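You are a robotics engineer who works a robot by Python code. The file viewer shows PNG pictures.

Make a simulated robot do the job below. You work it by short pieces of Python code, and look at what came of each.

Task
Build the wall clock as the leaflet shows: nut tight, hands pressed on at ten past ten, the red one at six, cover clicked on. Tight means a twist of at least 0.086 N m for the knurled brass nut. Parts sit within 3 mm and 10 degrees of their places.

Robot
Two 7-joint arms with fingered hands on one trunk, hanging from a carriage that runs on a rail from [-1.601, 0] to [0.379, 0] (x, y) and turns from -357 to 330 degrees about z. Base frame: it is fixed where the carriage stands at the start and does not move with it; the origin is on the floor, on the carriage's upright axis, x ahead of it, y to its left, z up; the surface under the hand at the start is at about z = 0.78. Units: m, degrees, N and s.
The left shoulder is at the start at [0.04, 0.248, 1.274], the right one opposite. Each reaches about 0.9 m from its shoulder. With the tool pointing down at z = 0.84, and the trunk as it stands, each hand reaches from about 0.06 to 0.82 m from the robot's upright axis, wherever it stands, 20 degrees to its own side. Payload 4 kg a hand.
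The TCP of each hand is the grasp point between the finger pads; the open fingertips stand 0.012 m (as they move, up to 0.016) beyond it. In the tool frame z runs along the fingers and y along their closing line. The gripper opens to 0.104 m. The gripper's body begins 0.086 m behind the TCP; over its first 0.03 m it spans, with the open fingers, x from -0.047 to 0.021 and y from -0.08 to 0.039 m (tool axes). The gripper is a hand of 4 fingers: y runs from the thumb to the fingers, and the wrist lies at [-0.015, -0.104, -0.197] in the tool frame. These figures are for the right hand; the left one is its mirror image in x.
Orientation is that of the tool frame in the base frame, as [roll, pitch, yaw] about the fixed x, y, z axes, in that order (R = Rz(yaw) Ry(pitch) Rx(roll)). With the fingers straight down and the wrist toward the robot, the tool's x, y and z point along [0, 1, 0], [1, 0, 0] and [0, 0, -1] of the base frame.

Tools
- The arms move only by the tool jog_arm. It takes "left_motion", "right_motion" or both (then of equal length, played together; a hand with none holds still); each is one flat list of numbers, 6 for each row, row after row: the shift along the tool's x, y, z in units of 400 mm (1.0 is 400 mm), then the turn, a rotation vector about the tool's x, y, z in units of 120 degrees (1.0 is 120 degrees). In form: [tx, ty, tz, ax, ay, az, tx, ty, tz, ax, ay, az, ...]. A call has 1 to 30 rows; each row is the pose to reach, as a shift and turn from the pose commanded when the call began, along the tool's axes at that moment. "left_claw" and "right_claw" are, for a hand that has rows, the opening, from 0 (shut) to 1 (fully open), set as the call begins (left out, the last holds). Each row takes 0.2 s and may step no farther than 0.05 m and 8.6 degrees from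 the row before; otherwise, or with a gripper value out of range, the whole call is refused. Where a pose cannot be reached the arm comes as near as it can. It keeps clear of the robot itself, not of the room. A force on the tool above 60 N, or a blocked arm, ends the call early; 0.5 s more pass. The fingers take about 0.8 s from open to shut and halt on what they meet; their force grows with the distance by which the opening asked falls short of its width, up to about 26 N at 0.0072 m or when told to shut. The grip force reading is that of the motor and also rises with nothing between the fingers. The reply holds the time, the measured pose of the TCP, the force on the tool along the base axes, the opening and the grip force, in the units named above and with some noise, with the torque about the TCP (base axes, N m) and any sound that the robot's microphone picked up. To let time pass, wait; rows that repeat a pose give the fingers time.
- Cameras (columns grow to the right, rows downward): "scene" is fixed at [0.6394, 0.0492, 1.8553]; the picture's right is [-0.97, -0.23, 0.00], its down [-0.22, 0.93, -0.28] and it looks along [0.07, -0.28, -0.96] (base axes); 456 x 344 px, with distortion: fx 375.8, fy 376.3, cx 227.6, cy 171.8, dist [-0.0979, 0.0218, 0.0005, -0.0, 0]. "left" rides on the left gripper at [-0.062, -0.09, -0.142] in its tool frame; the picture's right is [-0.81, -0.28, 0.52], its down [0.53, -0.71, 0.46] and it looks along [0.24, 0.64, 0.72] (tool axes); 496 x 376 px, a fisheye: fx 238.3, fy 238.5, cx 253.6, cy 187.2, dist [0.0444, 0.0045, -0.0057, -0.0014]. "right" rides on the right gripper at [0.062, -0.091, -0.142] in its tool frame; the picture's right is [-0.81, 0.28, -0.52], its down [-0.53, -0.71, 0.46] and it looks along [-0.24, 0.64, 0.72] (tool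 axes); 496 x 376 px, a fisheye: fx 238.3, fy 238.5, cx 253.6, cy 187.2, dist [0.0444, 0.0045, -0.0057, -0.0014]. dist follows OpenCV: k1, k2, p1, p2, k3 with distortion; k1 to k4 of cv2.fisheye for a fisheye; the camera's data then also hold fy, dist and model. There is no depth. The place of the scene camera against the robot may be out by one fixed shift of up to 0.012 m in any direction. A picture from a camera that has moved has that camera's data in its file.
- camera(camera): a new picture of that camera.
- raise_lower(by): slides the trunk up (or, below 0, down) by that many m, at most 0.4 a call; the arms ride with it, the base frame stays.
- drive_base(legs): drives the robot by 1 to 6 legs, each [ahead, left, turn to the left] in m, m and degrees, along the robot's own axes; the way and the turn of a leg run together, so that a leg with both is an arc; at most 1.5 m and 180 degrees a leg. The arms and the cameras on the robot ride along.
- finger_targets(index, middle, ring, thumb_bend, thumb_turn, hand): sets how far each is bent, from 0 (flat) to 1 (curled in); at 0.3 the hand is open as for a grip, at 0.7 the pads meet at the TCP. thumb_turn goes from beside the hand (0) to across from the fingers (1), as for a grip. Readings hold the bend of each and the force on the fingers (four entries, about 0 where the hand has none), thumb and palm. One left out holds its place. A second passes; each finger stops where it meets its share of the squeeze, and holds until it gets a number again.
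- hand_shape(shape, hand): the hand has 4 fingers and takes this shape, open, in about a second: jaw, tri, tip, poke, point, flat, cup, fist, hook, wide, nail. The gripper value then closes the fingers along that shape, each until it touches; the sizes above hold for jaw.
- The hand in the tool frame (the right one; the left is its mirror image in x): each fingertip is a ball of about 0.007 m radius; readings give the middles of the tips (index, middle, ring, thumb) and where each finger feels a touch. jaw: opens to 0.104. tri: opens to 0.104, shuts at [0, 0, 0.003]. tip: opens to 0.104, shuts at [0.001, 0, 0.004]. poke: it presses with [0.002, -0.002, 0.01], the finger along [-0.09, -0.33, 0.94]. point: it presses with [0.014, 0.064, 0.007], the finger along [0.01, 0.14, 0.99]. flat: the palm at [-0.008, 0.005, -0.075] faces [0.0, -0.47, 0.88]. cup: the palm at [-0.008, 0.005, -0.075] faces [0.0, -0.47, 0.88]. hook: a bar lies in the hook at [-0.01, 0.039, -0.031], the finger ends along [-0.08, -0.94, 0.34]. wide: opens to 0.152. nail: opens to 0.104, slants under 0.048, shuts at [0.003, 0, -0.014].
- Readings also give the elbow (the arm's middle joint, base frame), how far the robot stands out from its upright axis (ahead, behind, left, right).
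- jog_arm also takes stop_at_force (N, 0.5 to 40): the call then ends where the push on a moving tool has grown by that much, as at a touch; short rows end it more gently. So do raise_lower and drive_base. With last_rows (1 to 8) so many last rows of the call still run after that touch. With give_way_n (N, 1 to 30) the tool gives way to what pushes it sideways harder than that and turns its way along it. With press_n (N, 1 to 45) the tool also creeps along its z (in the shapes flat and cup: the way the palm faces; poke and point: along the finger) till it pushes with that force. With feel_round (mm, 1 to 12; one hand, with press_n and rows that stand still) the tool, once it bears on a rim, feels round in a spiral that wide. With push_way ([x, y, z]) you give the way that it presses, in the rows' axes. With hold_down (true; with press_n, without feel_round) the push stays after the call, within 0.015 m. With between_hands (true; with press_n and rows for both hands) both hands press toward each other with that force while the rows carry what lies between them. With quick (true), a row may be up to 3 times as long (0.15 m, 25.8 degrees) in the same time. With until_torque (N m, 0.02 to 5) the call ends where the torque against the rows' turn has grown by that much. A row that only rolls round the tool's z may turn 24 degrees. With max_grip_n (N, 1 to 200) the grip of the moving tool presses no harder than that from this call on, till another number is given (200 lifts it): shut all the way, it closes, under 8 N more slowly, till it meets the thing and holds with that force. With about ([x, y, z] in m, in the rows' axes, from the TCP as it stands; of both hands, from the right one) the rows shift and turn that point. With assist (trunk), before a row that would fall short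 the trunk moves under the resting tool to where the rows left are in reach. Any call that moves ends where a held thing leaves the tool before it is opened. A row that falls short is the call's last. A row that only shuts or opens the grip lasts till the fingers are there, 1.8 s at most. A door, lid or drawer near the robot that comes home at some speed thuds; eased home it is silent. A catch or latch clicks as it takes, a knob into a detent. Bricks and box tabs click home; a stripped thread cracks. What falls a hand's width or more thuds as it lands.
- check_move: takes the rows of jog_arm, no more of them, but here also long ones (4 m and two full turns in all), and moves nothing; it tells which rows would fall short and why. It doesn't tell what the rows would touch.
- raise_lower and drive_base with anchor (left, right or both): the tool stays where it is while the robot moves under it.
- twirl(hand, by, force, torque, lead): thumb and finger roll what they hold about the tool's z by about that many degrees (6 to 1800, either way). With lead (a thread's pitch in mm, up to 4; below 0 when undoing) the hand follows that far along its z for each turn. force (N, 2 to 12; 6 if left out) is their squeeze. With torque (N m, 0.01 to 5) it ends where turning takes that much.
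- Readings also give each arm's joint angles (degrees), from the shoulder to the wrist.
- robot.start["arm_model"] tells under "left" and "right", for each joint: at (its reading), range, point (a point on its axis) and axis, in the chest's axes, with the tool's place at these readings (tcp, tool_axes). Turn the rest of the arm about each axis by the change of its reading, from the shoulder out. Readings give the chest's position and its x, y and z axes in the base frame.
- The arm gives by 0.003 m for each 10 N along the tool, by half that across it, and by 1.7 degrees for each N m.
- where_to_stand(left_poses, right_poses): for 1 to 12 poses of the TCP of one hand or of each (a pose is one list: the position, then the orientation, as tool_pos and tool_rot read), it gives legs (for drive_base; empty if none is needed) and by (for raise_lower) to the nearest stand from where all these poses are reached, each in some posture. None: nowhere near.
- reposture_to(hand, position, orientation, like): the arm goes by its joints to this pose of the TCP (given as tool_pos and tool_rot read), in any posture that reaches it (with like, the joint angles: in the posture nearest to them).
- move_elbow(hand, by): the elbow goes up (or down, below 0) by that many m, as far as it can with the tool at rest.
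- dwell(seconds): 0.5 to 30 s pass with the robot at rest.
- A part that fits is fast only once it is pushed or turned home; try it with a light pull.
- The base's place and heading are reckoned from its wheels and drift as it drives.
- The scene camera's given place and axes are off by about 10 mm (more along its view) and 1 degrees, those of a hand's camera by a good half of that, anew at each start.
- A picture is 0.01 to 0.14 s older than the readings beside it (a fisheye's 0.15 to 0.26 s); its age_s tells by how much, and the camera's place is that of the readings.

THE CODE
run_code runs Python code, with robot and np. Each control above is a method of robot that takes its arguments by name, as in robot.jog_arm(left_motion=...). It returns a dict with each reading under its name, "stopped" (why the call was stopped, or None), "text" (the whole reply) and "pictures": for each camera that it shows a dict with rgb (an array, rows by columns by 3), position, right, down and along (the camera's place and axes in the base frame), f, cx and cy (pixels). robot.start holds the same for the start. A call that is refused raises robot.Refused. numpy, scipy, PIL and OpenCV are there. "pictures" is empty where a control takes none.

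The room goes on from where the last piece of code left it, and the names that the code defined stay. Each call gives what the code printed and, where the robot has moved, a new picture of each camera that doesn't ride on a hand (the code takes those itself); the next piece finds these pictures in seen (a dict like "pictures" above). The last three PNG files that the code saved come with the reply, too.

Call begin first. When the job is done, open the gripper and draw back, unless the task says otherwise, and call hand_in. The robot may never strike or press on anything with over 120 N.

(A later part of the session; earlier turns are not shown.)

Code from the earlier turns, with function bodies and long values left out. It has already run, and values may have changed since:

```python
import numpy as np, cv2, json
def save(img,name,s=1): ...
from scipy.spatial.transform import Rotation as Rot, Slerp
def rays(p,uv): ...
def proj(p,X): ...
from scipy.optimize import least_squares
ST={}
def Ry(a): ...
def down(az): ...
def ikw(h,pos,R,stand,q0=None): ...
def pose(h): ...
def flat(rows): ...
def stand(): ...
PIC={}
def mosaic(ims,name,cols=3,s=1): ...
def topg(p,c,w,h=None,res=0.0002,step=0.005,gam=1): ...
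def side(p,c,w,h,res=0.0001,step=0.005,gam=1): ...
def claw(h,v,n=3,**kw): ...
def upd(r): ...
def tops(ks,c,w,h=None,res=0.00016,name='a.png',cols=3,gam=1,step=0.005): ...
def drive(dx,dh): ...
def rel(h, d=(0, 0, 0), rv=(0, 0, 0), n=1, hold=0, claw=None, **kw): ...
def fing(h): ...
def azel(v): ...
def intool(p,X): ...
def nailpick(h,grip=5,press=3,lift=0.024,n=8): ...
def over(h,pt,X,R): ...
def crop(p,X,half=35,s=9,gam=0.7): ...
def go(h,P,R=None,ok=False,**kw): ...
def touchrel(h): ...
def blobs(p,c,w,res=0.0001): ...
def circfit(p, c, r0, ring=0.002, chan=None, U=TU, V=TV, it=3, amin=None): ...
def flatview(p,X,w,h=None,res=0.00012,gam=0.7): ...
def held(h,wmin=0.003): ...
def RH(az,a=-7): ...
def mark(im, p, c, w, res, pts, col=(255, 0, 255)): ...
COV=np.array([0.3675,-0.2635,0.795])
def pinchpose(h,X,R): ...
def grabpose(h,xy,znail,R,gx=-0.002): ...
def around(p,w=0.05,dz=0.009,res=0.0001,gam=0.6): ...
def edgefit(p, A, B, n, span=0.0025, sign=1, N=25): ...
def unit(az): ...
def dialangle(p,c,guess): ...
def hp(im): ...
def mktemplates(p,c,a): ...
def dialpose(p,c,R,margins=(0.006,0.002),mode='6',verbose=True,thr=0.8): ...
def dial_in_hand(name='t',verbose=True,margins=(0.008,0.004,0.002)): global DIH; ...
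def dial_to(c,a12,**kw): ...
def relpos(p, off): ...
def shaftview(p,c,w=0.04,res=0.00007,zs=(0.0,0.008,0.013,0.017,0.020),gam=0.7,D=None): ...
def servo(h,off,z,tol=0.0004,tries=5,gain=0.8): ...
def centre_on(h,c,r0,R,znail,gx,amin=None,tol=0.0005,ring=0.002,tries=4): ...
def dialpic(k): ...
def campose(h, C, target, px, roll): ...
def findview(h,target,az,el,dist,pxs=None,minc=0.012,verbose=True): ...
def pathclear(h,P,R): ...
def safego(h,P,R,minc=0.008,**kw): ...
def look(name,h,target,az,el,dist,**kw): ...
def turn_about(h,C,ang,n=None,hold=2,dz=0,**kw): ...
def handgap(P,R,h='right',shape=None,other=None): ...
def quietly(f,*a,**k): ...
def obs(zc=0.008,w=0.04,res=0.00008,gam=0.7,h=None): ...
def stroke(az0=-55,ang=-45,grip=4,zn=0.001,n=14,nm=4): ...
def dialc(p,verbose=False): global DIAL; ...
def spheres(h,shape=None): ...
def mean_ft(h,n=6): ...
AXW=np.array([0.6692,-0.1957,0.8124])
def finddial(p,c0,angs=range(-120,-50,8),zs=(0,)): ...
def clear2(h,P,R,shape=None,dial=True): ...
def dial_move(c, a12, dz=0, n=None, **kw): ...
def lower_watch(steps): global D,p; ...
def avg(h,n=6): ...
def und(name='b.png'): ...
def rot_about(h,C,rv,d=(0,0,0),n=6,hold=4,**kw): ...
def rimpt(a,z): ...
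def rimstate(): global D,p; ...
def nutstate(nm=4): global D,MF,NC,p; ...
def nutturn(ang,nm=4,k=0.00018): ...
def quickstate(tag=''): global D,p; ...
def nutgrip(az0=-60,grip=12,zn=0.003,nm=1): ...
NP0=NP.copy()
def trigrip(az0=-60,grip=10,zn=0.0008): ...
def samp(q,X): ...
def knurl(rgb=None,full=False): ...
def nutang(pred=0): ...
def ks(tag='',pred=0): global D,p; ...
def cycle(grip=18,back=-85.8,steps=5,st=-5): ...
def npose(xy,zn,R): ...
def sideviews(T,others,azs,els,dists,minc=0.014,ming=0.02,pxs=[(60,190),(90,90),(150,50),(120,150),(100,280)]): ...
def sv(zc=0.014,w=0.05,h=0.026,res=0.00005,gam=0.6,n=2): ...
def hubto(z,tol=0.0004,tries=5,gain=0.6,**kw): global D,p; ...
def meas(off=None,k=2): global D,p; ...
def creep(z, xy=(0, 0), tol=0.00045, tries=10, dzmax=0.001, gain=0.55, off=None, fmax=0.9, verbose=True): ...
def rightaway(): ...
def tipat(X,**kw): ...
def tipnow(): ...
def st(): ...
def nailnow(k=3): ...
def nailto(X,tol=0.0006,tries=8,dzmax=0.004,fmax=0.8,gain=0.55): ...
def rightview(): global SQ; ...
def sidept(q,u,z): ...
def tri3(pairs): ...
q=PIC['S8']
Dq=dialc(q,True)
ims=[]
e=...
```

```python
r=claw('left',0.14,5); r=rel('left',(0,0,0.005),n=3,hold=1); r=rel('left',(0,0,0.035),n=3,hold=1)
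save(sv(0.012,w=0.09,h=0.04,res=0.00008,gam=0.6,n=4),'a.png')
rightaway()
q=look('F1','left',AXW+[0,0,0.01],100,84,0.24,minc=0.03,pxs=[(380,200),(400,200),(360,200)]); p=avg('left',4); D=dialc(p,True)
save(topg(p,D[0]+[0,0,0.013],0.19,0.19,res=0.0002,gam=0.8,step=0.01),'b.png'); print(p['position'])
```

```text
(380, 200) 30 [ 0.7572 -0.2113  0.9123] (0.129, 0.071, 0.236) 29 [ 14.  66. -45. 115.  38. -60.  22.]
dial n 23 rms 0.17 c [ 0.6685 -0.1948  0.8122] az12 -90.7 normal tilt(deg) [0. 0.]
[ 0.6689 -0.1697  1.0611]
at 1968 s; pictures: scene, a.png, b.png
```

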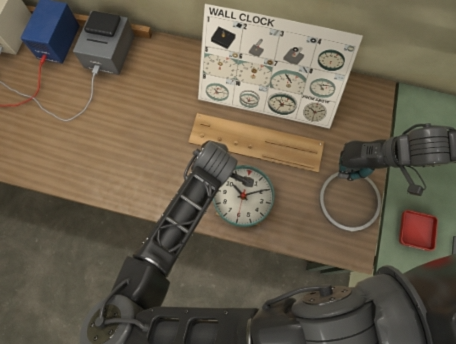

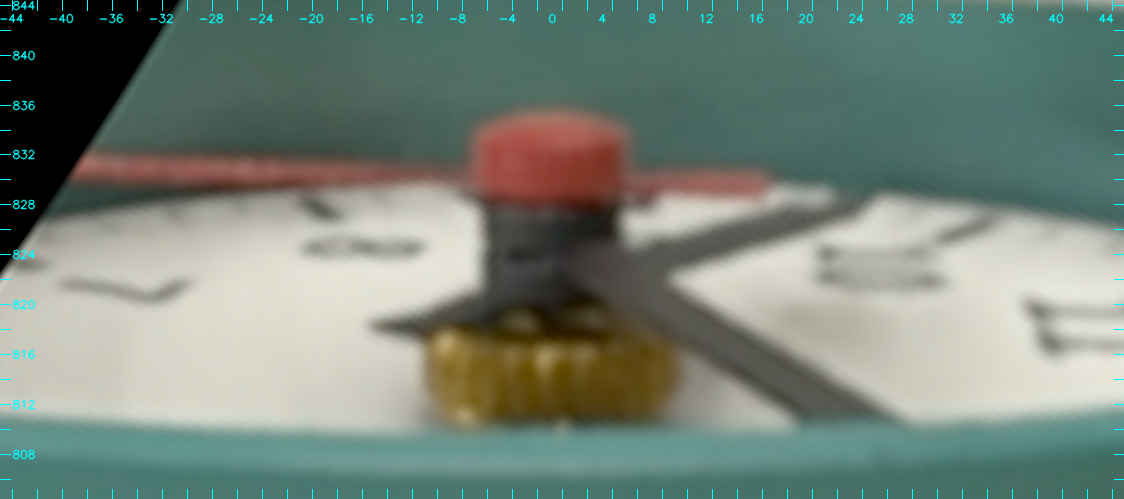

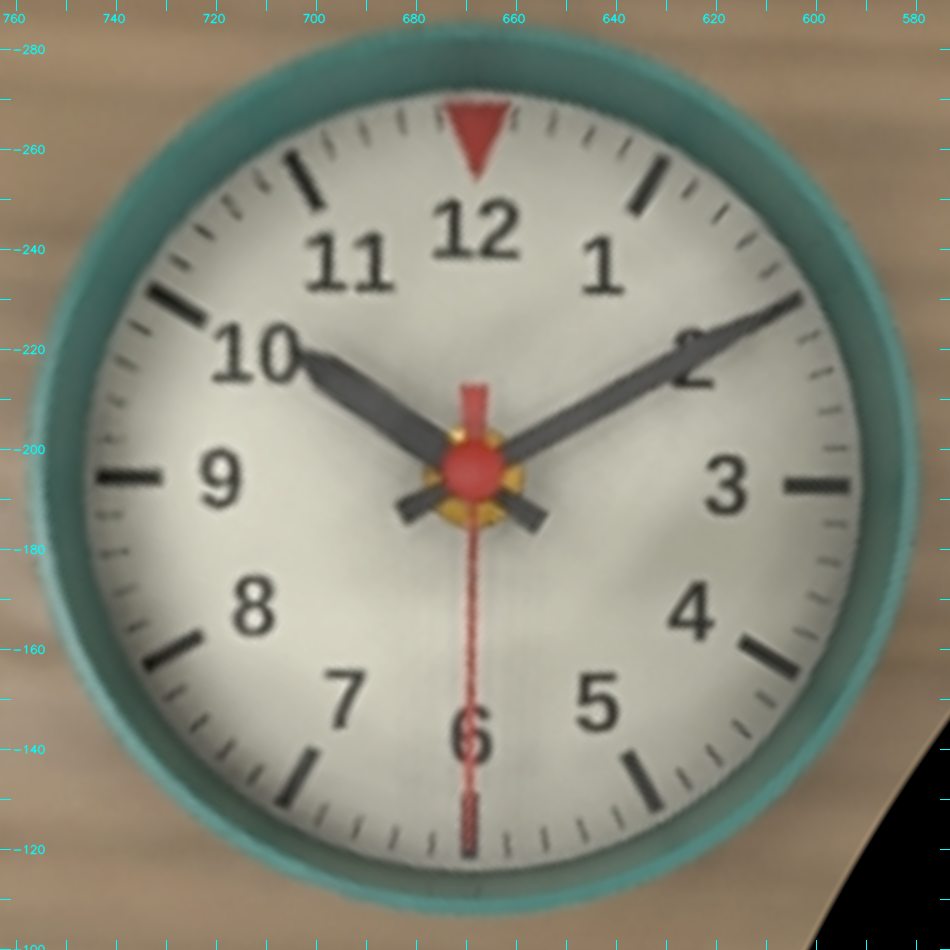

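```python
print(COV)
go('left',(0.72,-0.20,0.95),down(-70),quiet=True)
CV=np.array([0.3675,-0.2635,0.79])
go('right',(0.33,-0.30,0.97),down(-10),quiet=True)
ims=[]
for k,(X,az,el,d) in {'C1':(CV,150,78,0.25),'C2':(CV+0.085*unit(170),170,30,0.15),'C3':(CV+0.085*unit(60),150,45,0.2)}.items():
    v=findview('right',X,az,el,d,minc=0.035,pxs=[(155,200),(105,200),(125,280),(125,120),(80,150)])
    if v is None: continue
    safego('right',*v,minc=0.03); upd(robot.dwell(seconds=0.5)); PIC[k]=avg('right',4); ims.append(cv2.resize(PIC[k]['rgb'],None,fx=1.6,fy=1.6,interpolation=cv2.INTER_CUBIC))
mosaic(ims,'a.png',2)
```

```text
[ 0.3675 -0.2635  0.795 ]
(125, 280) -30 [ 0.4144 -0.3259  0.9064] (0.134, 0.182, 0.165) 25 [ 24.  41. -71. 119.  16. -50.  21.]
(80, 150) -45 [ 0.2567 -0.3718  0.8286] (0.035, 0.331, 1.0) 41 [  -5.   56.  -67.  103. -100.  -41.  120.]
(125, 280) -15 [ 0.4041 -0.2488  0.8834] (0.09, 0.177, 1.0) 31 [-17.  35. -57. 113. -85. -25.  88.]
at 1977 s; pictures: scene, a.png
```

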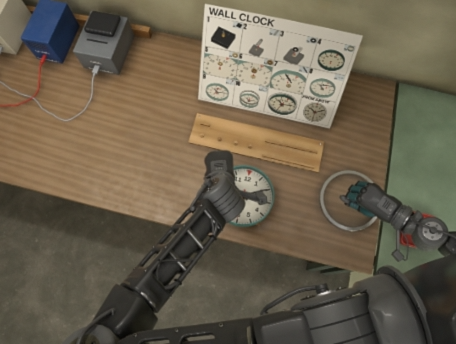

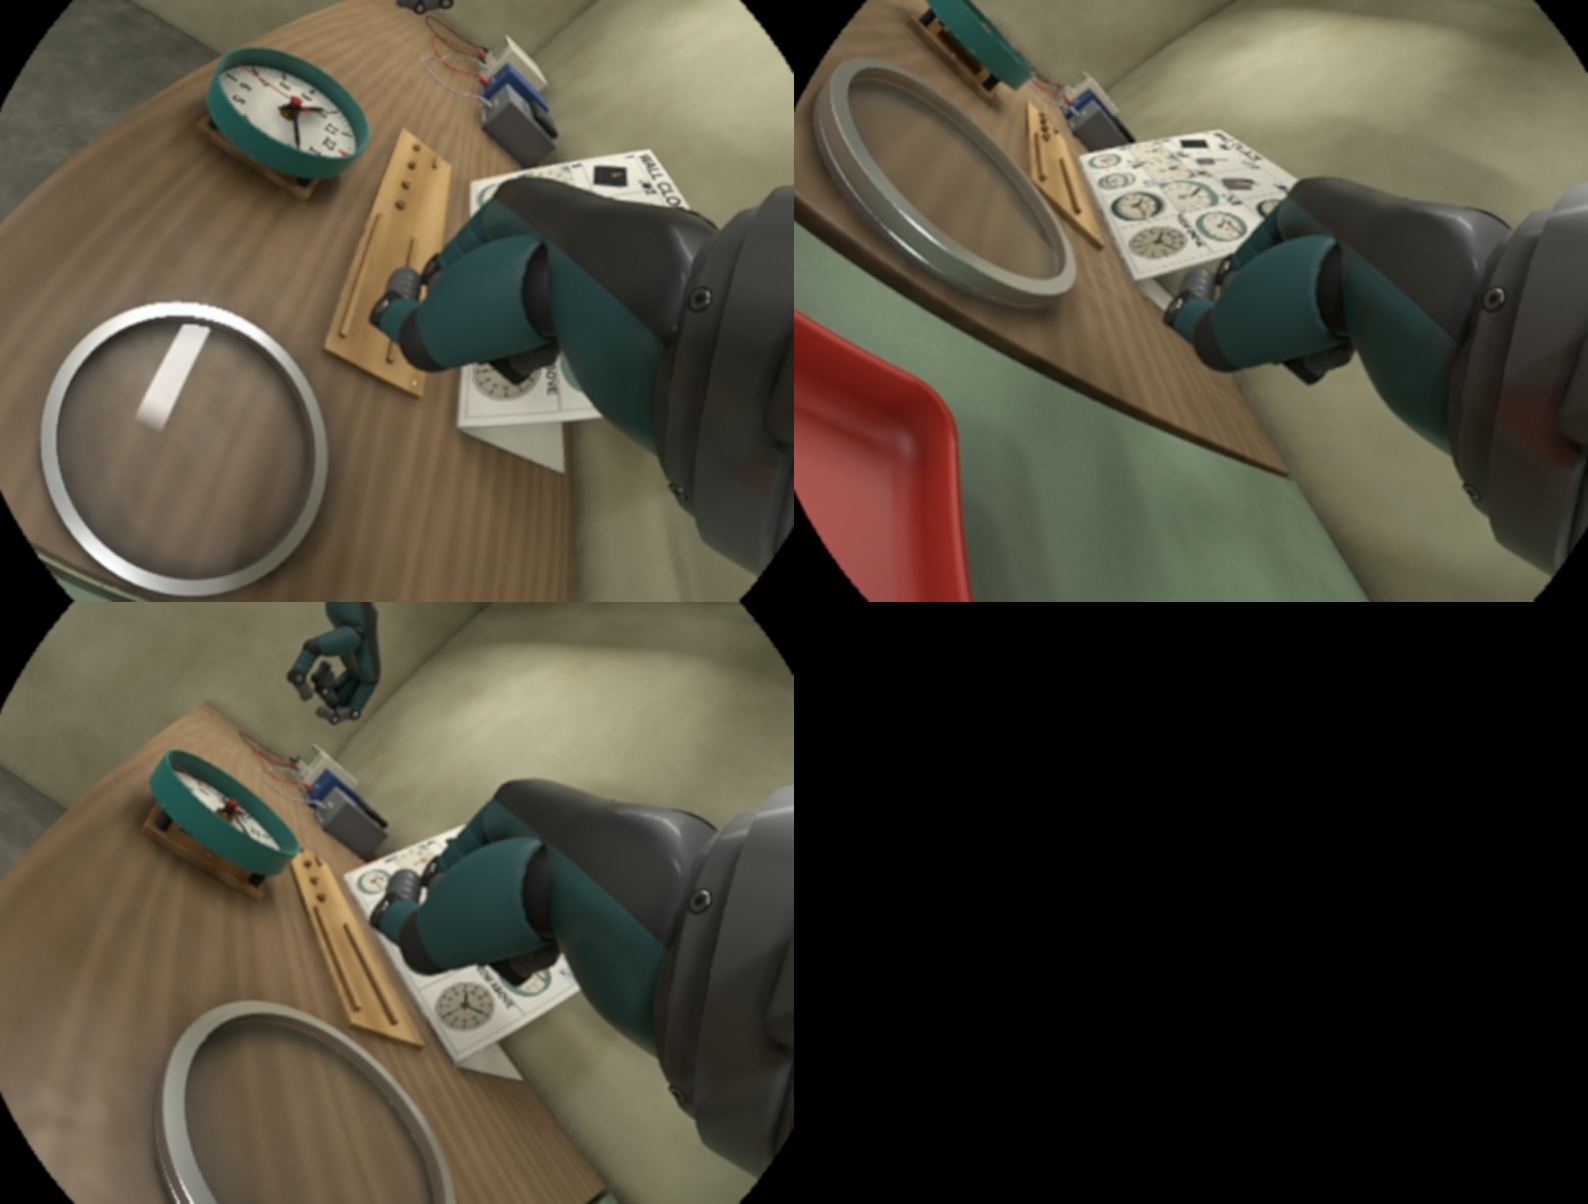

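```python
p=PIC['C1']; c,rr,e=circfit(p,(0.3675,-0.2635,0.795),0.088,ring=0.004); print(c,rr,e)
c2,r2,e=circfit(p,(0.3675,-0.2635,0.795),0.079,ring=0.003); print(c2,r2,e)
q=PIC['C2']; print(q['position'])
a=side(q,CV+0.088*unit(170),0.06,0.04,res=0.00008,gam=0.7,step=0.002)
b=side(q,CV+0.088*unit(262),0.06,0.04,res=0.00008,gam=0.7,step=0.002)
d=side(q,CV+0.08*unit(-10),0.06,0.04,res=0.00008,gam=0.7,step=0.002)
f=side(PIC['C3'],CV+0.08*unit(-20),0.06,0.04,res=0.00008,gam=0.7,step=0.002)
mosaic([a,b,d,f],'a.png',2)
save(topg(p,(0.3675,-0.2635,0.795),0.26,0.26,res=0.0003,step=0.01),'b.png')
```

```text
[ 0.3641 -0.2639  0.795 ] 0.08845167079080186 0.12687105844112812
[ 0.3638 -0.264   0.795 ] 0.07925968398112113 0.11404268484644514
[ 0.148  -0.2311  0.866 ]
at 1977 s; pictures: a.png, b.png
```

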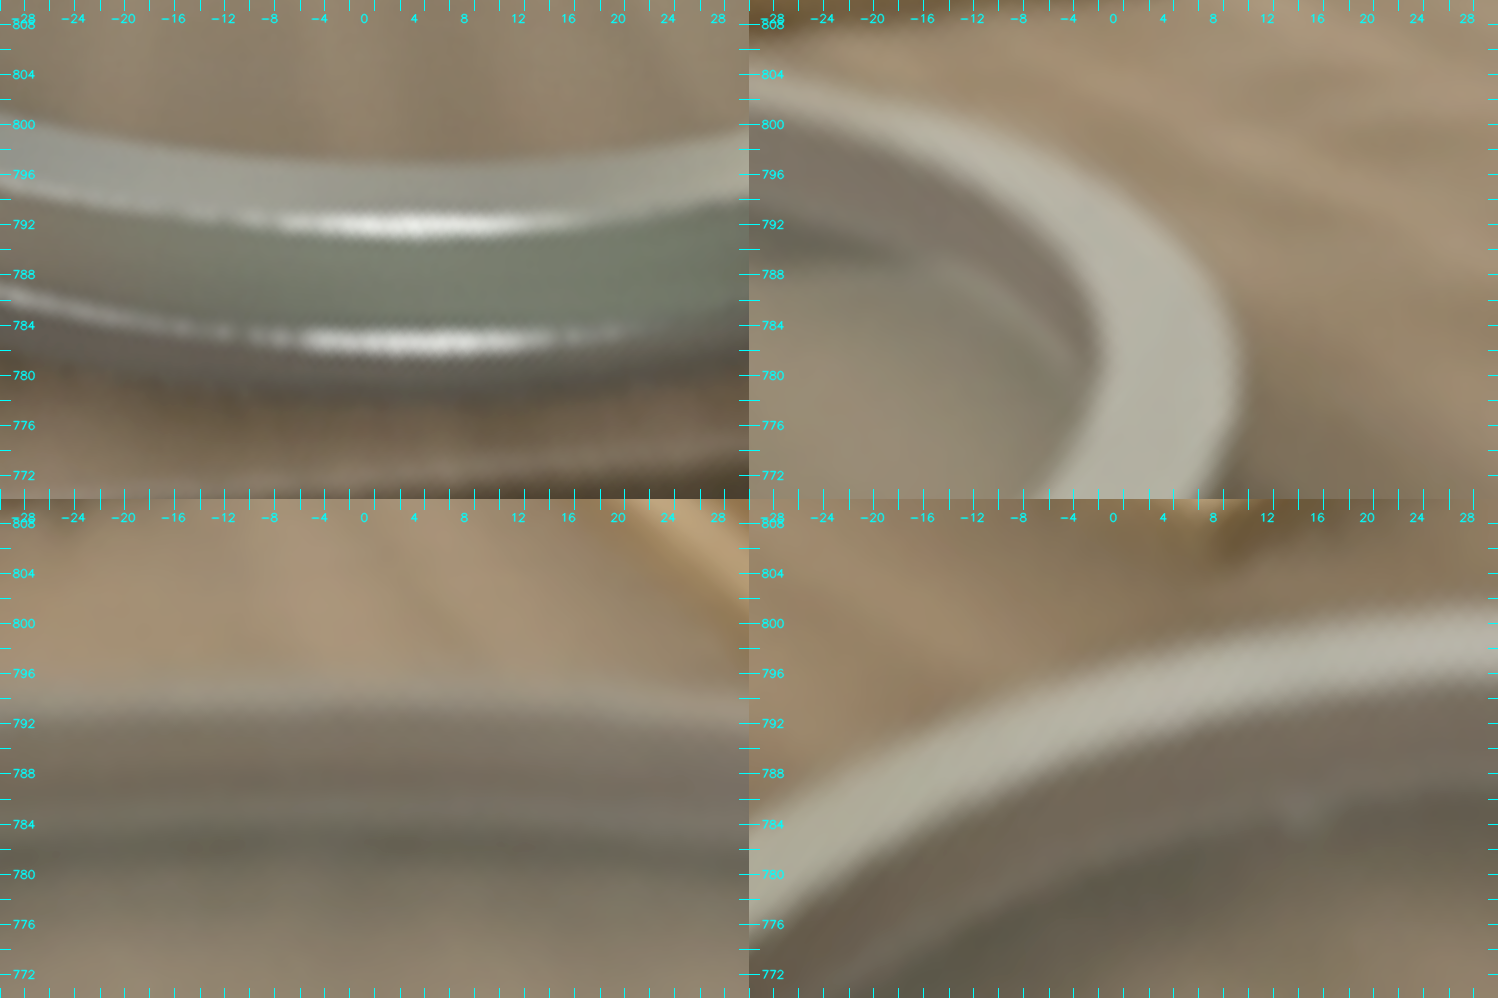

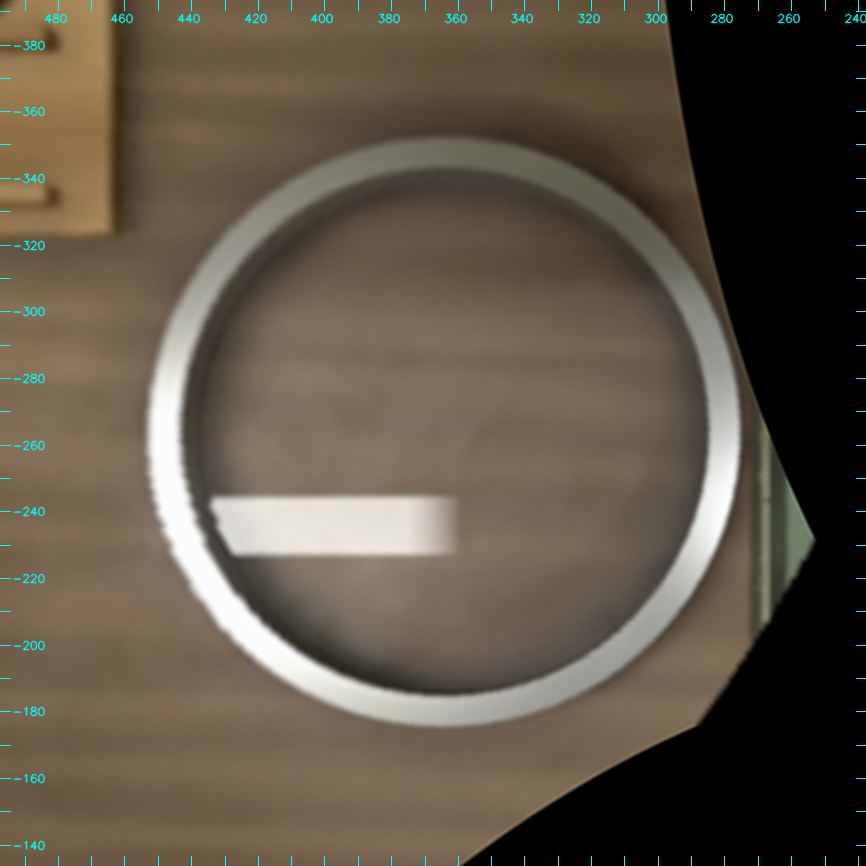

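```python
go('right',(0.40,-0.30,0.97),down(0),quiet=True)
def RHh(h,az,a=-7): return down(az)@Ry(a if h=='left' else -a)
for zc in (1.375,1.30,1.24):
  for rho in (0.36,0.42,0.48):
    out=[]
    for z in (0.78,0.85):
        X=np.array([rho,0.084,z]); q=[10,35,-30,100,10,-60,40]
        for az in (-30,-60,-75,-90):
            q,e,m,el=ikw('left',X,RH(az),(0,0,zc),q)
        out.append((np.round(q).tolist(),round(e,4),round(m),el.round(2).tolist()))
    print(zc,rho,out)
```

```text
1.375 0.36 [([25.0, 35.0, -66.0, 85.0, 79.0, -50.0, -60.0], np.float64(0.0), 58, [0.17, 0.41, 1.13]), ([27.0, 41.0, -64.0, 98.0, 77.0, -54.0, -51.0], np.float64(0.0), 46, [0.17, 0.44, 1.15])]
1.375 0.42 [([29.0, 28.0, -61.0, 72.0, 82.0, -55.0, -67.0], np.float64(0.0), 51, [0.2, 0.38, 1.12]), ([32.0, 34.0, -61.0, 86.0, 81.0, -59.0, -57.0], np.float64(0.0), 56, [0.2, 0.41, 1.14])]
1.375 0.48 [([35.0, 19.0, -57.0, 55.0, 83.0, -60.0, -76.0], np.float64(0.0), 42, [0.23, 0.33, 1.13]), ([37.0, 27.0, -59.0, 71.0, 83.0, -63.0, -64.0], np.float64(0.0), 50, [0.23, 0.37, 1.14])]
1.3 0.36 [([27.0, 41.0, -64.0, 98.0, 77.0, -55.0, -50.0], np.float64(0.0), 46, [0.17, 0.44, 1.07]), ([31.0, 45.0, -62.0, 109.0, 78.0, -60.0, -42.0], np.float64(0.0), 35, [0.18, 0.46, 1.1])]
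1.3 0.42 [([32.0, 35.0, -61.0, 87.0, 81.0, -59.0, -57.0], np.float64(0.0), 56, [0.2, 0.41, 1.07]), ([36.0, 39.0, -61.0, 97.0, 82.0, -63.0, -48.0], np.float64(0.0), 47, [0.21, 0.43, 1.09])]
1.3 0.48 [([37.0, 27.0, -59.0, 72.0, 83.0, -64.0, -64.0], np.float64(0.0), 50, [0.23, 0.37, 1.07]), ([41.0, 33.0, -60.0, 83.0, 85.0, -67.0, -55.0], np.float64(0.0), 48, [0.24, 0.4, 1.09])]
1.24 0.36 [([30.0, 45.0, -62.0, 107.0, 77.0, -59.0, -43.0], np.float64(0.0), 37, [0.18, 0.46, 1.03]), ([36.0, 48.0, -61.0, 116.0, 81.0, -63.0, -36.0], np.float64(0.0), 28, [0.19, 0.47, 1.06])]
1.24 0.42 [([35.0, 39.0, -61.0, 96.0, 82.0, -63.0, -49.0], np.float64(0.0), 48, [0.21, 0.43, 1.03]), ([41.0, 43.0, -61.0, 104.0, 85.0, -66.0, -42.0], np.float64(0.0), 40, [0.22, 0.45, 1.06])]
1.24 0.48 [([41.0, 32.0, -59.0, 82.0, 85.0, -66.0, -56.0], np.float64(0.0), 49, [0.24, 0.4, 1.03]), ([46.0, 36.0, -61.0, 90.0, 88.0, -69.0, -49.0], np.float64(0.0), 46, [0.25, 0.42, 1.06])]
at 1980 s; pictures: scene
```

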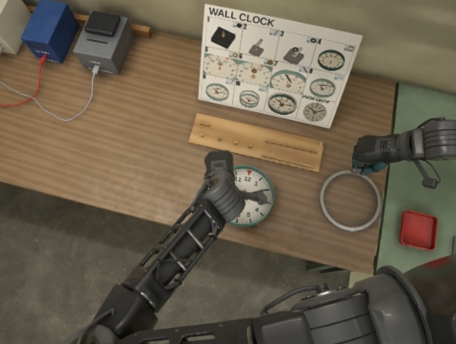

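```python
upd(robot.hand_shape(shape='nail',hand='right')); claw('right',0.19,6,max_grip_n=6); claw('left',0.19,4,max_grip_n=6)
drive(0.064-stand()[0],0); drive(0,-41.3-stand()[1]); print(stand())
```

```text
None [0.0671, -0.0007, -62.1] [0.0638, 0.0006, 1.3746] [0.5158, -0.2017, 0.9502] [0.1969, -0.2999, 0.9689] [0.588, 0.2075, 1.2896] [-0.2539, -0.3789, 1.1762]
None [0.0649, 0.0007, -41.6] [0.0641, 0.0009, 1.3746] [0.5598, -0.0252, 0.9493] [0.2962, -0.2328, 0.97] [0.4789, 0.3831, 1.2909] [-0.0983, -0.4681, 1.1728]
(0.0641, -41.6, 1.3746)
at 1988 s; pictures: scene
```

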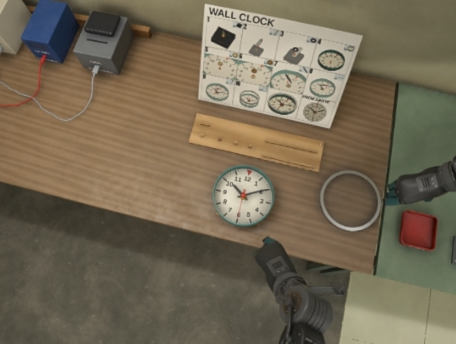

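```python
r=upd(robot.move_elbow(hand='left',by=-0.13)); print(ST['left_joint angles'],ST['right_joint angles'])
NPH={'left':NP0.copy(),'right':NP0*[-1,1,1]}
CC=np.array([0.365,-0.2638,0.794]); PHI=48.4
def cpose(h,c,z,out=0.0,phi=None):
    phi=PHI if phi is None else phi; a=phi if h=='left' else phi+180; R=RHh(h,a+180); X=np.array([c[0],c[1],z])+(0.0838+out)*unit(a); return X-R@NPH[h],R
P,R=cpose('left',CC,0.88,0.03); go('left',(0.53,-0.14,0.90),RH(-80),quiet=True,astep=4); go('left',P,R,quiet=True,astep=4); print(ST['left_joint angles'],ST['left_elbow'])
P,R=cpose('right',CC,0.88,0.03); go('right',P,R,quiet=True,astep=4); print(ST['right_joint angles'],ST['right_elbow'])
for h in ('left','right'): go(h,*cpose(h,CC,0.835,0.008),quiet=True,step=0.015)
upd(robot.dwell(seconds=0.6)); print(ST['left_joint angles'],ST['right_joint angles'],handgap(*pose('right')))
a=avg('left',3); b=avg('right',3); PIC['CL']=a; PIC['CR']=b
mosaic([cv2.resize(q['rgb'],None,fx=1.6,fy=1.6,interpolation=cv2.INTER_CUBIC) for q in (a,b)],'a.png',2)
tops([a,b],CC,0.22,0.22,res=0.00028,cols=2,name='b.png',step=0.01)
```

```text
[-26.5, 47.5, -1.7, 128.7, 25.9, -56.9, 24.7] [34.2, 45.1, -73.8, 128.1, 34.8, -56.4, 16.7]
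[20.2, 34.7, -44.7, 92.9, 74.1, -68.9, -59.0] [0.455, 0.2083, 1.1223]
[42.3, 44.8, -76.8, 93.8, 91.2, -50.0, -55.2] [-0.0767, -0.484, 1.1997]
[19.8, 29.7, -47.1, 85.3, 71.6, -65.3, -61.7] [40.0, 38.2, -77.9, 85.8, 89.3, -47.8, -57.3] 0.057
at 2000 s; pictures: scene, a.png, b.png
```

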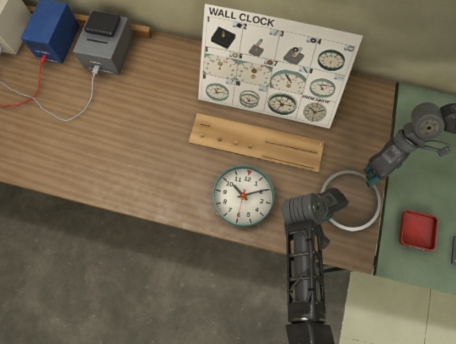

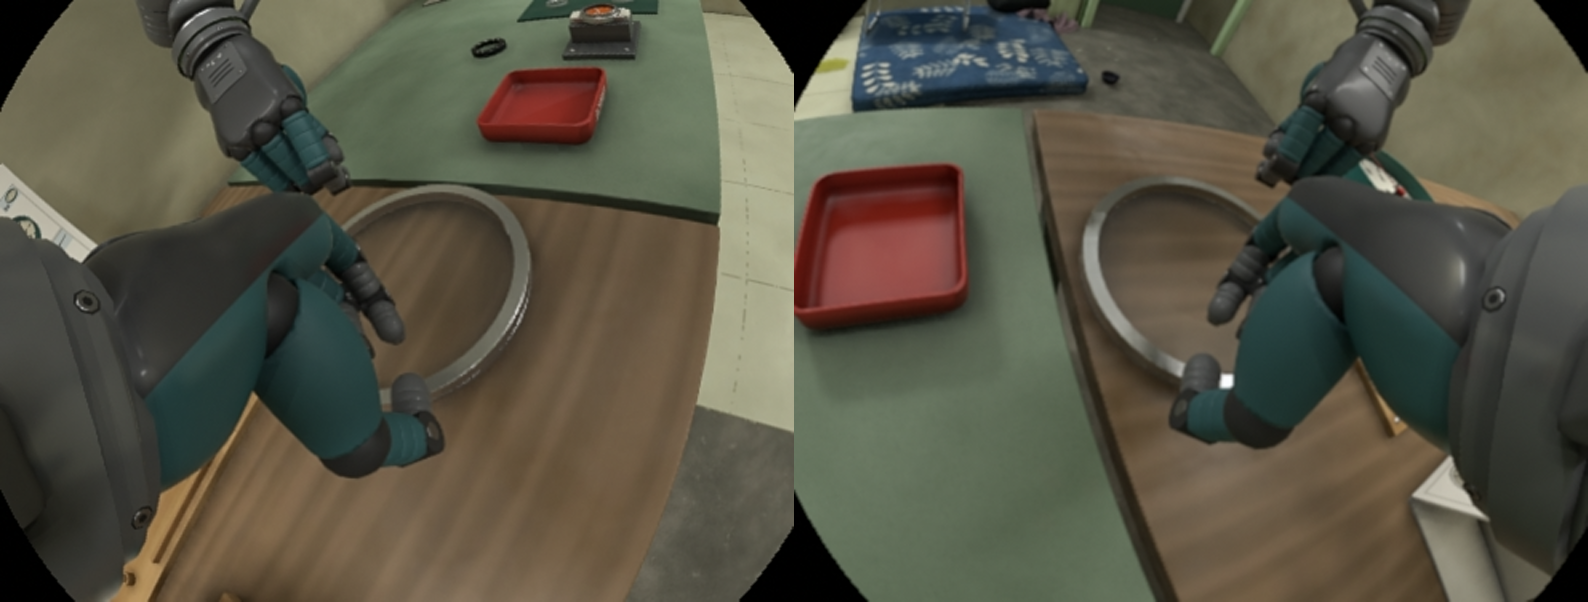

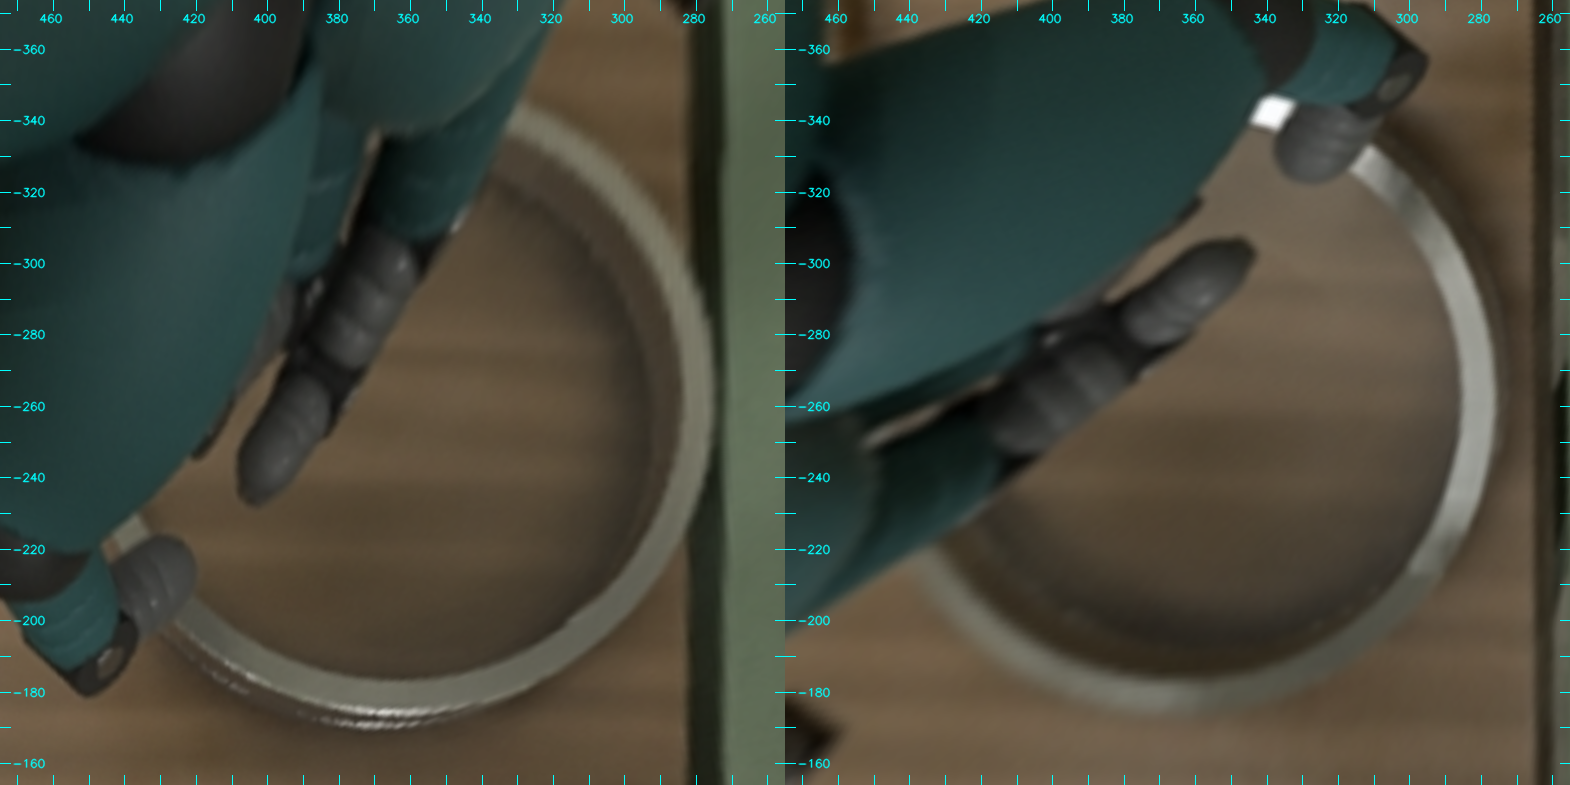

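```python
def ringfit(p,c,arc,rin=0.079,rout=0.088,tilt=False,rings=(0.004,0.002,0.0015),free=False,show=None,n=np.array([0,0,1.])):
    # c: centre of the ring's top face; arc: world azimuths used
    c=np.array(c,float); im=cv2.cvtColor(p['rgb'],cv2.COLOR_RGB2LAB).astype(np.float32); ang=np.radians(np.arange(arc[0],arc[1],2.)); tl=np.zeros(2)
    def pts(c,tl,r,a):
        X=np.stack([r*np.cos(a),r*np.sin(a),0*r*a],-1); X[...,2]=-(X[...,0]*tl[0]+X[...,1]*tl[1]); return c+X
    for ring in rings:
        obs_=[]
        for r0 in (rin,rout):
            rr=r0+np.linspace(-ring,ring,41); X=pts(c,tl,rr[None,:]+0*ang[:,None],ang[:,None]+0*rr[None,:])
            uv=proj(p,X.reshape(-1,3)).reshape(len(ang),41,2).astype(np.float32); S=cv2.remap(im,uv[...,0],uv[...,1],cv2.INTER_CUBIC)
            G=np.gradient(cv2.GaussianBlur(S,(7,3),1.5),axis=1); G=np.linalg.norm(G*[0.5,1,1],axis=2)
            j=G[:,2:-2].argmax(1)+2; w=G[np.arange(len(ang)),j]; w=np.minimum(w/np.median(w),1)
            # only edges that are seen against the background
            toward=np.cos(ang-np.arctan2(*(p['position']-c)[1::-1]))*np.hypot(*(p['position']-c)[:2])-r0
            w=w*np.where((toward>0)==(r0==rin),1,0.4)
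            obs_.append((r0,rays(p,uv[np.arange(len(ang)),j]),w))
        def f(x):
            cc=c+x[:3]; t=tl+(x[3:5] if tilt else 0); nn=np.array([t[0],t[1],1.]); out=[]
            for k,(r0,d,w) in enumerate(obs_):
                s=((cc-p['position'])@nn)/(d@nn); Y=p['position']+d*s[:,None]-cc; out.append(w*(np.hypot(Y[:,0],Y[:,1])-r0-(x[5] if free else 0))*1000)
            return np.r_[np.concatenate(out),x[3:]*0.1]
        s=least_squares(f,np.zeros(6),loss='cauchy',f_scale=0.25,x_scale=0.001); c=c+s.x[:3]; tl=tl+(s.x[3:5] if tilt else 0)
    return c,np.degrees(tl),float(np.median(abs(s.fun))),s.x[5]
for k,arc in (('CL',(60,235)),('CR',(50,220)),('C1',(0,360))):
    print(k,ringfit(PIC[k],(0.3635,-0.2625,0.794),arc),ringfit(PIC[k],(0.3635,-0.2625,0.794),arc,tilt=True))
```

```text
CL (array([ 0.3652, -0.261 ,  0.7964]), array([0., 0.]), 0.13810474794323513, np.float64(0.0)) (array([ 0.3649, -0.2611,  0.7965]), array([-0.2682,  0.2081]), 0.13443167119293886, np.float64(0.0))
CR (array([ 0.3636, -0.264 ,  0.7958]), array([0., 0.]), 0.13387796698164922, np.float64(0.0)) (array([ 0.3603, -0.2699,  0.8033]), array([0.846 , 1.5056]), 0.11786133380320418, np.float64(0.0))
C1 (array([ 0.3638, -0.2639,  0.7963]), array([0., 0.]), 0.07655509240822589, np.float64(0.0)) (array([ 0.3633, -0.2643,  0.7961]), array([-1.006 , -0.8953]), 0.07537498540123279, np.float64(0.0))
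at 2000 s; pictures: none, as the robot has not moved
```

```python
RIN,ROUT=0.0797,0.0888
ARC={'left':(60,235),'right':(50,220)}
def ringme(h,c0=(0.364,-0.2625,0.794),k=2):
    p=avg(h,k); c,tl,e,_=ringfit(p,c0,ARC[h],RIN,ROUT); n=p['tool'][0]+p['tool'][1]@NPH[h]; d=n-c
    print('  ',h,'c',c,'e %.2f'%e,'nail r %.4f az %.1f z %.4f'%(np.hypot(*d[:2]),azel(d)[0],d[2]),ST[h+'_mean force'],ST[h+'_finger forces'][0],ST[h+'_finger forces'][4]); return c,n,p
for h in ('left','right'):
    c,n,p=ringme(h); P,R=cpose(h,c,0.803,0.0005); go(h,P,R,quiet=True,step=0.008); upd(robot.dwell(seconds=0.5))
    c,n,p=ringme(h); tgt=c+0.0843*unit(PHI if h=='left' else PHI+180); d=tgt-n
    r=rel(h,(0.7*d[0],0.7*d[1],-0.004),n=3,hold=3); c,n,p=ringme(h); PIC['C'+h]=p
mosaic([around(PIC['C'+h],w=0.07,res=0.0001,dz=0.002) for h in ('left','right')],'a.png',2)
```

```text
left c [ 0.3641 -0.2625  0.7946] e 0.14 nail r 0.0915 az 47.8 z 0.0396 [-0.11, 0.05, 0.08] 0.0 0.0
   left c [ 0.3629 -0.2628  0.794 ] e 0.12 nail r 0.0848 az 48.8 z 0.0079 [-0.05, -0.06, -0.03] 0.0 0.0
   left c [ 0.3646 -0.2628  0.7952] e 0.11 nail r 0.0838 az 48.7 z 0.0041 [-0.05, 0.03, -0.32] 0.0 0.0
   right c [ 0.3651 -0.2626  0.7938] e 0.18 nail r 0.0916 az -131.4 z 0.0414 [0.23, 0.01, -0.08] 0.1 0.0
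   right c [ 0.3653 -0.2628  0.7947] e 0.12 nail r 0.0837 az -131.6 z 0.0095 [0.3, -0.34, 0.06] 0.0 0.1
   right c [ 0.3647 -0.2619  0.7936] e 0.12 nail r 0.0844 az -131.4 z 0.0065 [-0.05, 0.08, 0.02] 0.0 0.1
at 2007 s; pictures: scene, a.png
```

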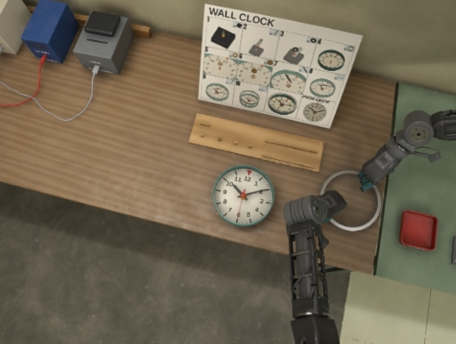

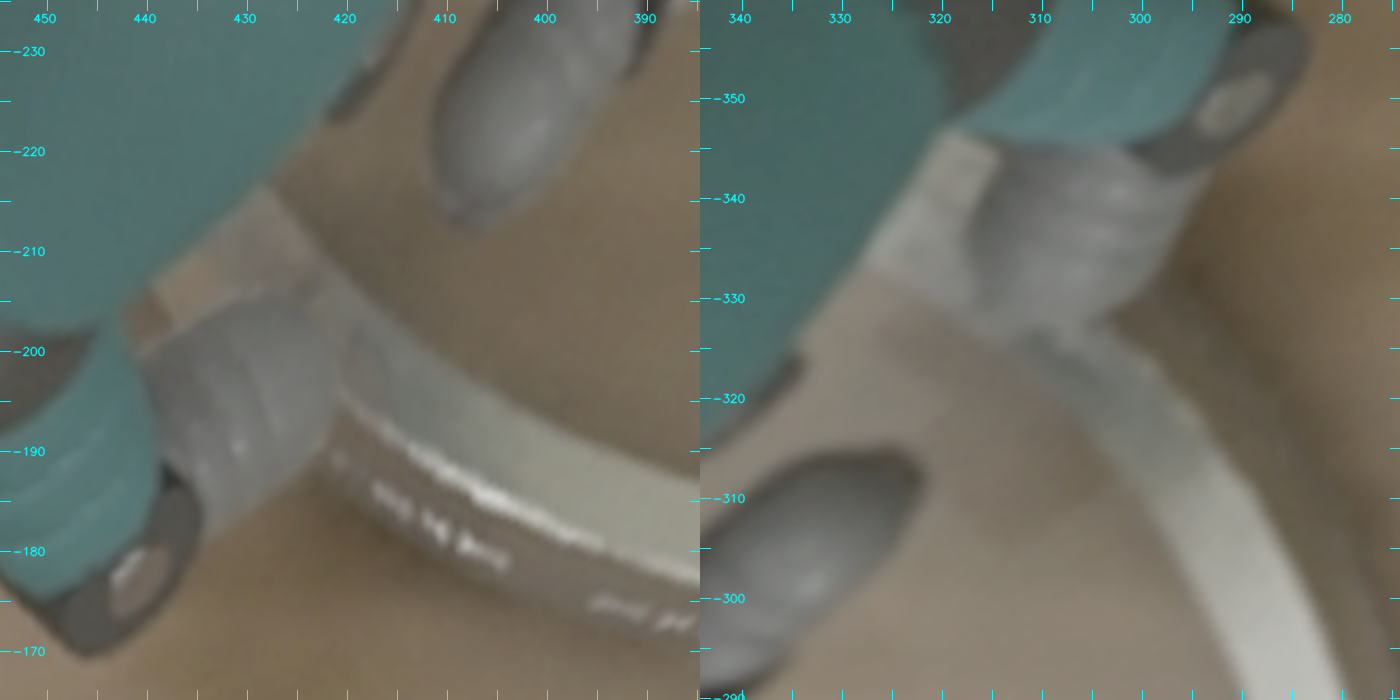

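```python
for h,z0 in (('left',0.0041),('right',0.0065)):
    r=rel(h,(0,0,-z0-0.003),n=5,hold=3); ringme(h)
    for i in range(6):
        if ST[h+'_mean force'][2]>0.7: break
        r=rel(h,(0,0,-0.0012),n=2,hold=3); ringme(h)
    fing(h)
```

```text
left c [ 0.3638 -0.2623  0.7944] e 0.12 nail r 0.0841 az 47.9 z -0.0020 [-0.18, 0.19, 0.25] 0.0 0.0
   left c [ 0.3644 -0.2622  0.794 ] e 0.12 nail r 0.0841 az 48.0 z -0.0036 [-0.21, 0.08, -0.27] 0.1 0.0
   left c [ 0.3639 -0.263   0.7944] e 0.10 nail r 0.0846 az 48.6 z -0.0060 [0.1, -0.19, -0.27] 0.0 0.0
   left c [ 0.3639 -0.263   0.7942] e 0.11 nail r 0.0845 az 48.5 z -0.0056 [-0.18, 0.16, 0.08] 0.0 0.0
   left c [ 0.3641 -0.2623  0.7938] e 0.13 nail r 0.0847 az 48.5 z -0.0064 [0.23, -0.33, 0.96] 0.6 0.0
   left w 0.0189 gf 0.1 ff [0.6, 0.0, 0.0, 0.1, 0.0, 0.0] tips [[-0.0028, 0.0166, -0.0139], [-0.0027, -0.0166, -0.0147]] touch [[-0.0025, 0.0176, -0.0073], None, None, None] F [0.23, -0.33, 0.96] pos [0.4213, -0.1997, 0.779]
   right c [ 0.3656 -0.2623  0.794 ] e 0.12 nail r 0.0834 az -132.0 z -0.0040 [0.01, -0.26, -0.22] 0.1 0.1
   right c [ 0.3648 -0.263   0.7943] e 0.12 nail r 0.0833 az -132.2 z -0.0060 [-0.24, -0.06, -0.06] 0.0 0.1
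   right c [ 0.3642 -0.2626  0.7953] e 0.12 nail r 0.0836 az -132.0 z -0.0067 [0.03, 0.14, -0.01] 0.0 0.0
   right c [ 0.3654 -0.2627  0.7953] e 0.09 nail r 0.0834 az -131.9 z -0.0078 [0.11, 0.14, 0.64] 2.6 0.1
   right c [ 0.3646 -0.2623  0.7941] e 0.09 nail r 0.0832 az -132.0 z -0.0078 [-0.15, 0.38, 3.43] 3.5 0.0
   right w 0.0203 gf 0.0 ff [3.5, 0.0, 0.1, 0.0, 0.0, 0.1] tips [[0.0024, 0.0173, -0.0138], [0.0031, -0.0182, -0.0153]] touch [[0.0024, 0.0171, -0.008], None, None, None] F [-0.15, 0.38, 3.43] pos [0.3107, -0.3264, 0.779]
at 2019 s; pictures: scene
```

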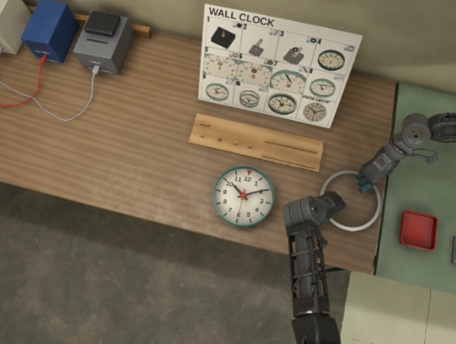

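```python
def both(dl=(0,0,0),dr=None,rv=(0,0,0),C=None,n=4,hold=3,claws=None,**kw):
    # both hands: shift (base axes) and a common turn rv (deg) about the point C
    dr=dl if dr is None else dr; a={}; rv=np.array(rv,float)
    for h,d in (('left',dl),('right',dr)):
        P,R=pose(h); rows=[]
        for i in range(n):
            t=(i+1)/n; dd=np.array(d,float)*t
            if C is not None: dd=dd+Rot.from_rotvec(np.radians(rv*t)).as_matrix()@(P-C)+C-P
            rows.append(np.r_[R.T@dd/0.4,R.T@rv*t/120])
        a[h+'_motion']=flat(rows+[rows[-1]]*hold)
        if claws is not None: a[h+'_claw']=float(claws)
    r=upd(robot.jog_arm(**a,**kw))
    if r['stopped']: print('STOP',r['stopped'])
    return r
def bs():
    g=lambda h:ST[h+'_mean force'] if (h+'_mean force') in ST['text'] else ST[h+'_contact_force']
    print('  L',g('left'),ST['left_grip_width'],ST['left_finger forces'][0],ST['left_finger forces'][4],'| R',g('right'),ST['right_grip_width'],ST['right_finger forces'][0],ST['right_finger forces'][4])
both((0,0,0.0004),(0,0,0.0013)+0.0005*unit(PHI+180),n=2); bs()
both(n=1,hold=8,claws=0.0,max_grip_n=7); bs(); fing('left'); fing('right')
ringme('left'); ringme('right')
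```

```text
L [0.07, 0.17, -0.03] 0.0199 0.1 0.0 | R [-0.39, 1.01, 3.75] 0.0192 3.8 0.1
  L [-1.57, -1.47, 1.05] 0.0045 7.5 4.1 | R [1.35, 1.74, 1.89] 0.0052 9.6 4.3
   left w 0.0045 gf 7.0 ff [7.5, 0.1, 0.0, 0.0, 4.1, 0.1] tips [[-0.0036, 0.0082, -0.0136], [-0.0025, -0.011, -0.0161]] touch [[-0.0007, 0.0032, -0.0099], None, None, [-0.003, -0.0066, -0.0134]] F [-1.57, -1.47, 1.05] pos [0.4203, -0.201, 0.78]
   right w 0.0052 gf 7.1 ff [9.6, 0.0, 0.0, 0.1, 4.3, 0.0] tips [[0.0045, 0.0083, -0.0151], [0.0026, -0.0113, -0.0154]] touch [[0.0027, 0.0042, -0.0101], None, None, [0.0012, -0.0051, -0.0129]] F [1.35, 1.74, 1.89] pos [0.3108, -0.3259, 0.779]
   left c [ 0.363  -0.2622  0.7947] e 0.10 nail r 0.0840 az 47.8 z -0.0062 [-1.57, -1.47, 1.05] 7.5 4.1
   right c [ 0.365  -0.2614  0.7935] e 0.13 nail r 0.0844 az -131.4 z -0.0065 [1.35, 1.74, 1.89] 9.6 4.3
at 2023 s; pictures: scene
```

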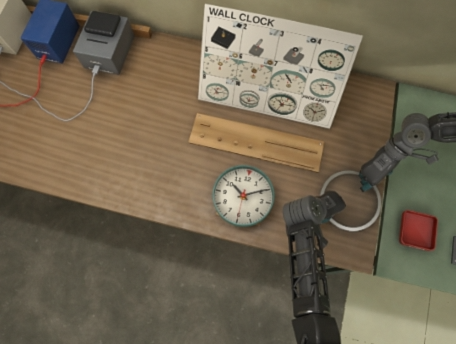

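```python
u=unit(PHI)
both(-0.0004*u+[0,0,0.002],0.0004*u+[0,0,0.0025],n=3); bs()
both((0,0,0.010),n=6); bs(); fing('left'); fing('right')
for h in ('left','right'):
    p=avg(h,3); PIC['C'+h]=p; print(h,ringfit(p,(0.364,-0.2622,0.806),ARC[h],RIN,ROUT),ringfit(p,(0.364,-0.2622,0.806),ARC[h],RIN,ROUT,tilt=True))
mosaic([cv2.resize(PIC['C'+h]['rgb'],None,fx=1.6,fy=1.6,interpolation=cv2.INTER_CUBIC) for h in ('left','right')],'a.png',2)
```

```text
L [-1.57, -2.16, -0.65] 0.0042 7.0 3.6 | R [1.94, 1.88, -0.74] 0.0048 7.1 3.8
  L [-1.97, -2.28, -0.64] 0.0041 6.9 3.6 | R [2.13, 2.22, -0.57] 0.0047 7.2 3.6
   left w 0.0041 gf 7.1 ff [6.9, 0.1, 0.0, 0.0, 3.6, 0.0] tips [[-0.0036, 0.0082, -0.0136], [-0.0025, -0.011, -0.0161]] touch [[-0.0018, 0.003, -0.0095], None, None, [-0.0028, -0.0057, -0.0128]] F [-1.97, -2.28, -0.64] pos [0.4197, -0.2015, 0.7905]
   right w 0.0047 gf 7.4 ff [7.2, 0.0, 0.0, 0.0, 3.6, 0.1] tips [[0.0045, 0.0083, -0.0151], [0.0026, -0.0113, -0.0154]] touch [[0.002, 0.003, -0.0093], None, None, [0.0012, -0.0044, -0.0127]] F [2.13, 2.22, -0.57] pos [0.31, -0.3263, 0.7913]
left (array([ 0.3641, -0.2612,  0.8053]), array([0., 0.]), 0.11024505143361618, np.float64(0.0)) (array([ 0.3655, -0.2602,  0.8083]), array([-1.6213,  0.6303]), 0.09538849193444737, np.float64(0.0))
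right (array([ 0.3636, -0.2626,  0.8049]), array([0., 0.]), 0.11492277088800408, np.float64(0.0)) (array([ 0.3622, -0.2651,  0.8072]), array([0.4047, 0.6568]), 0.09427837618412595, np.float64(0.0))
at 2027 s; pictures: scene, a.png
```

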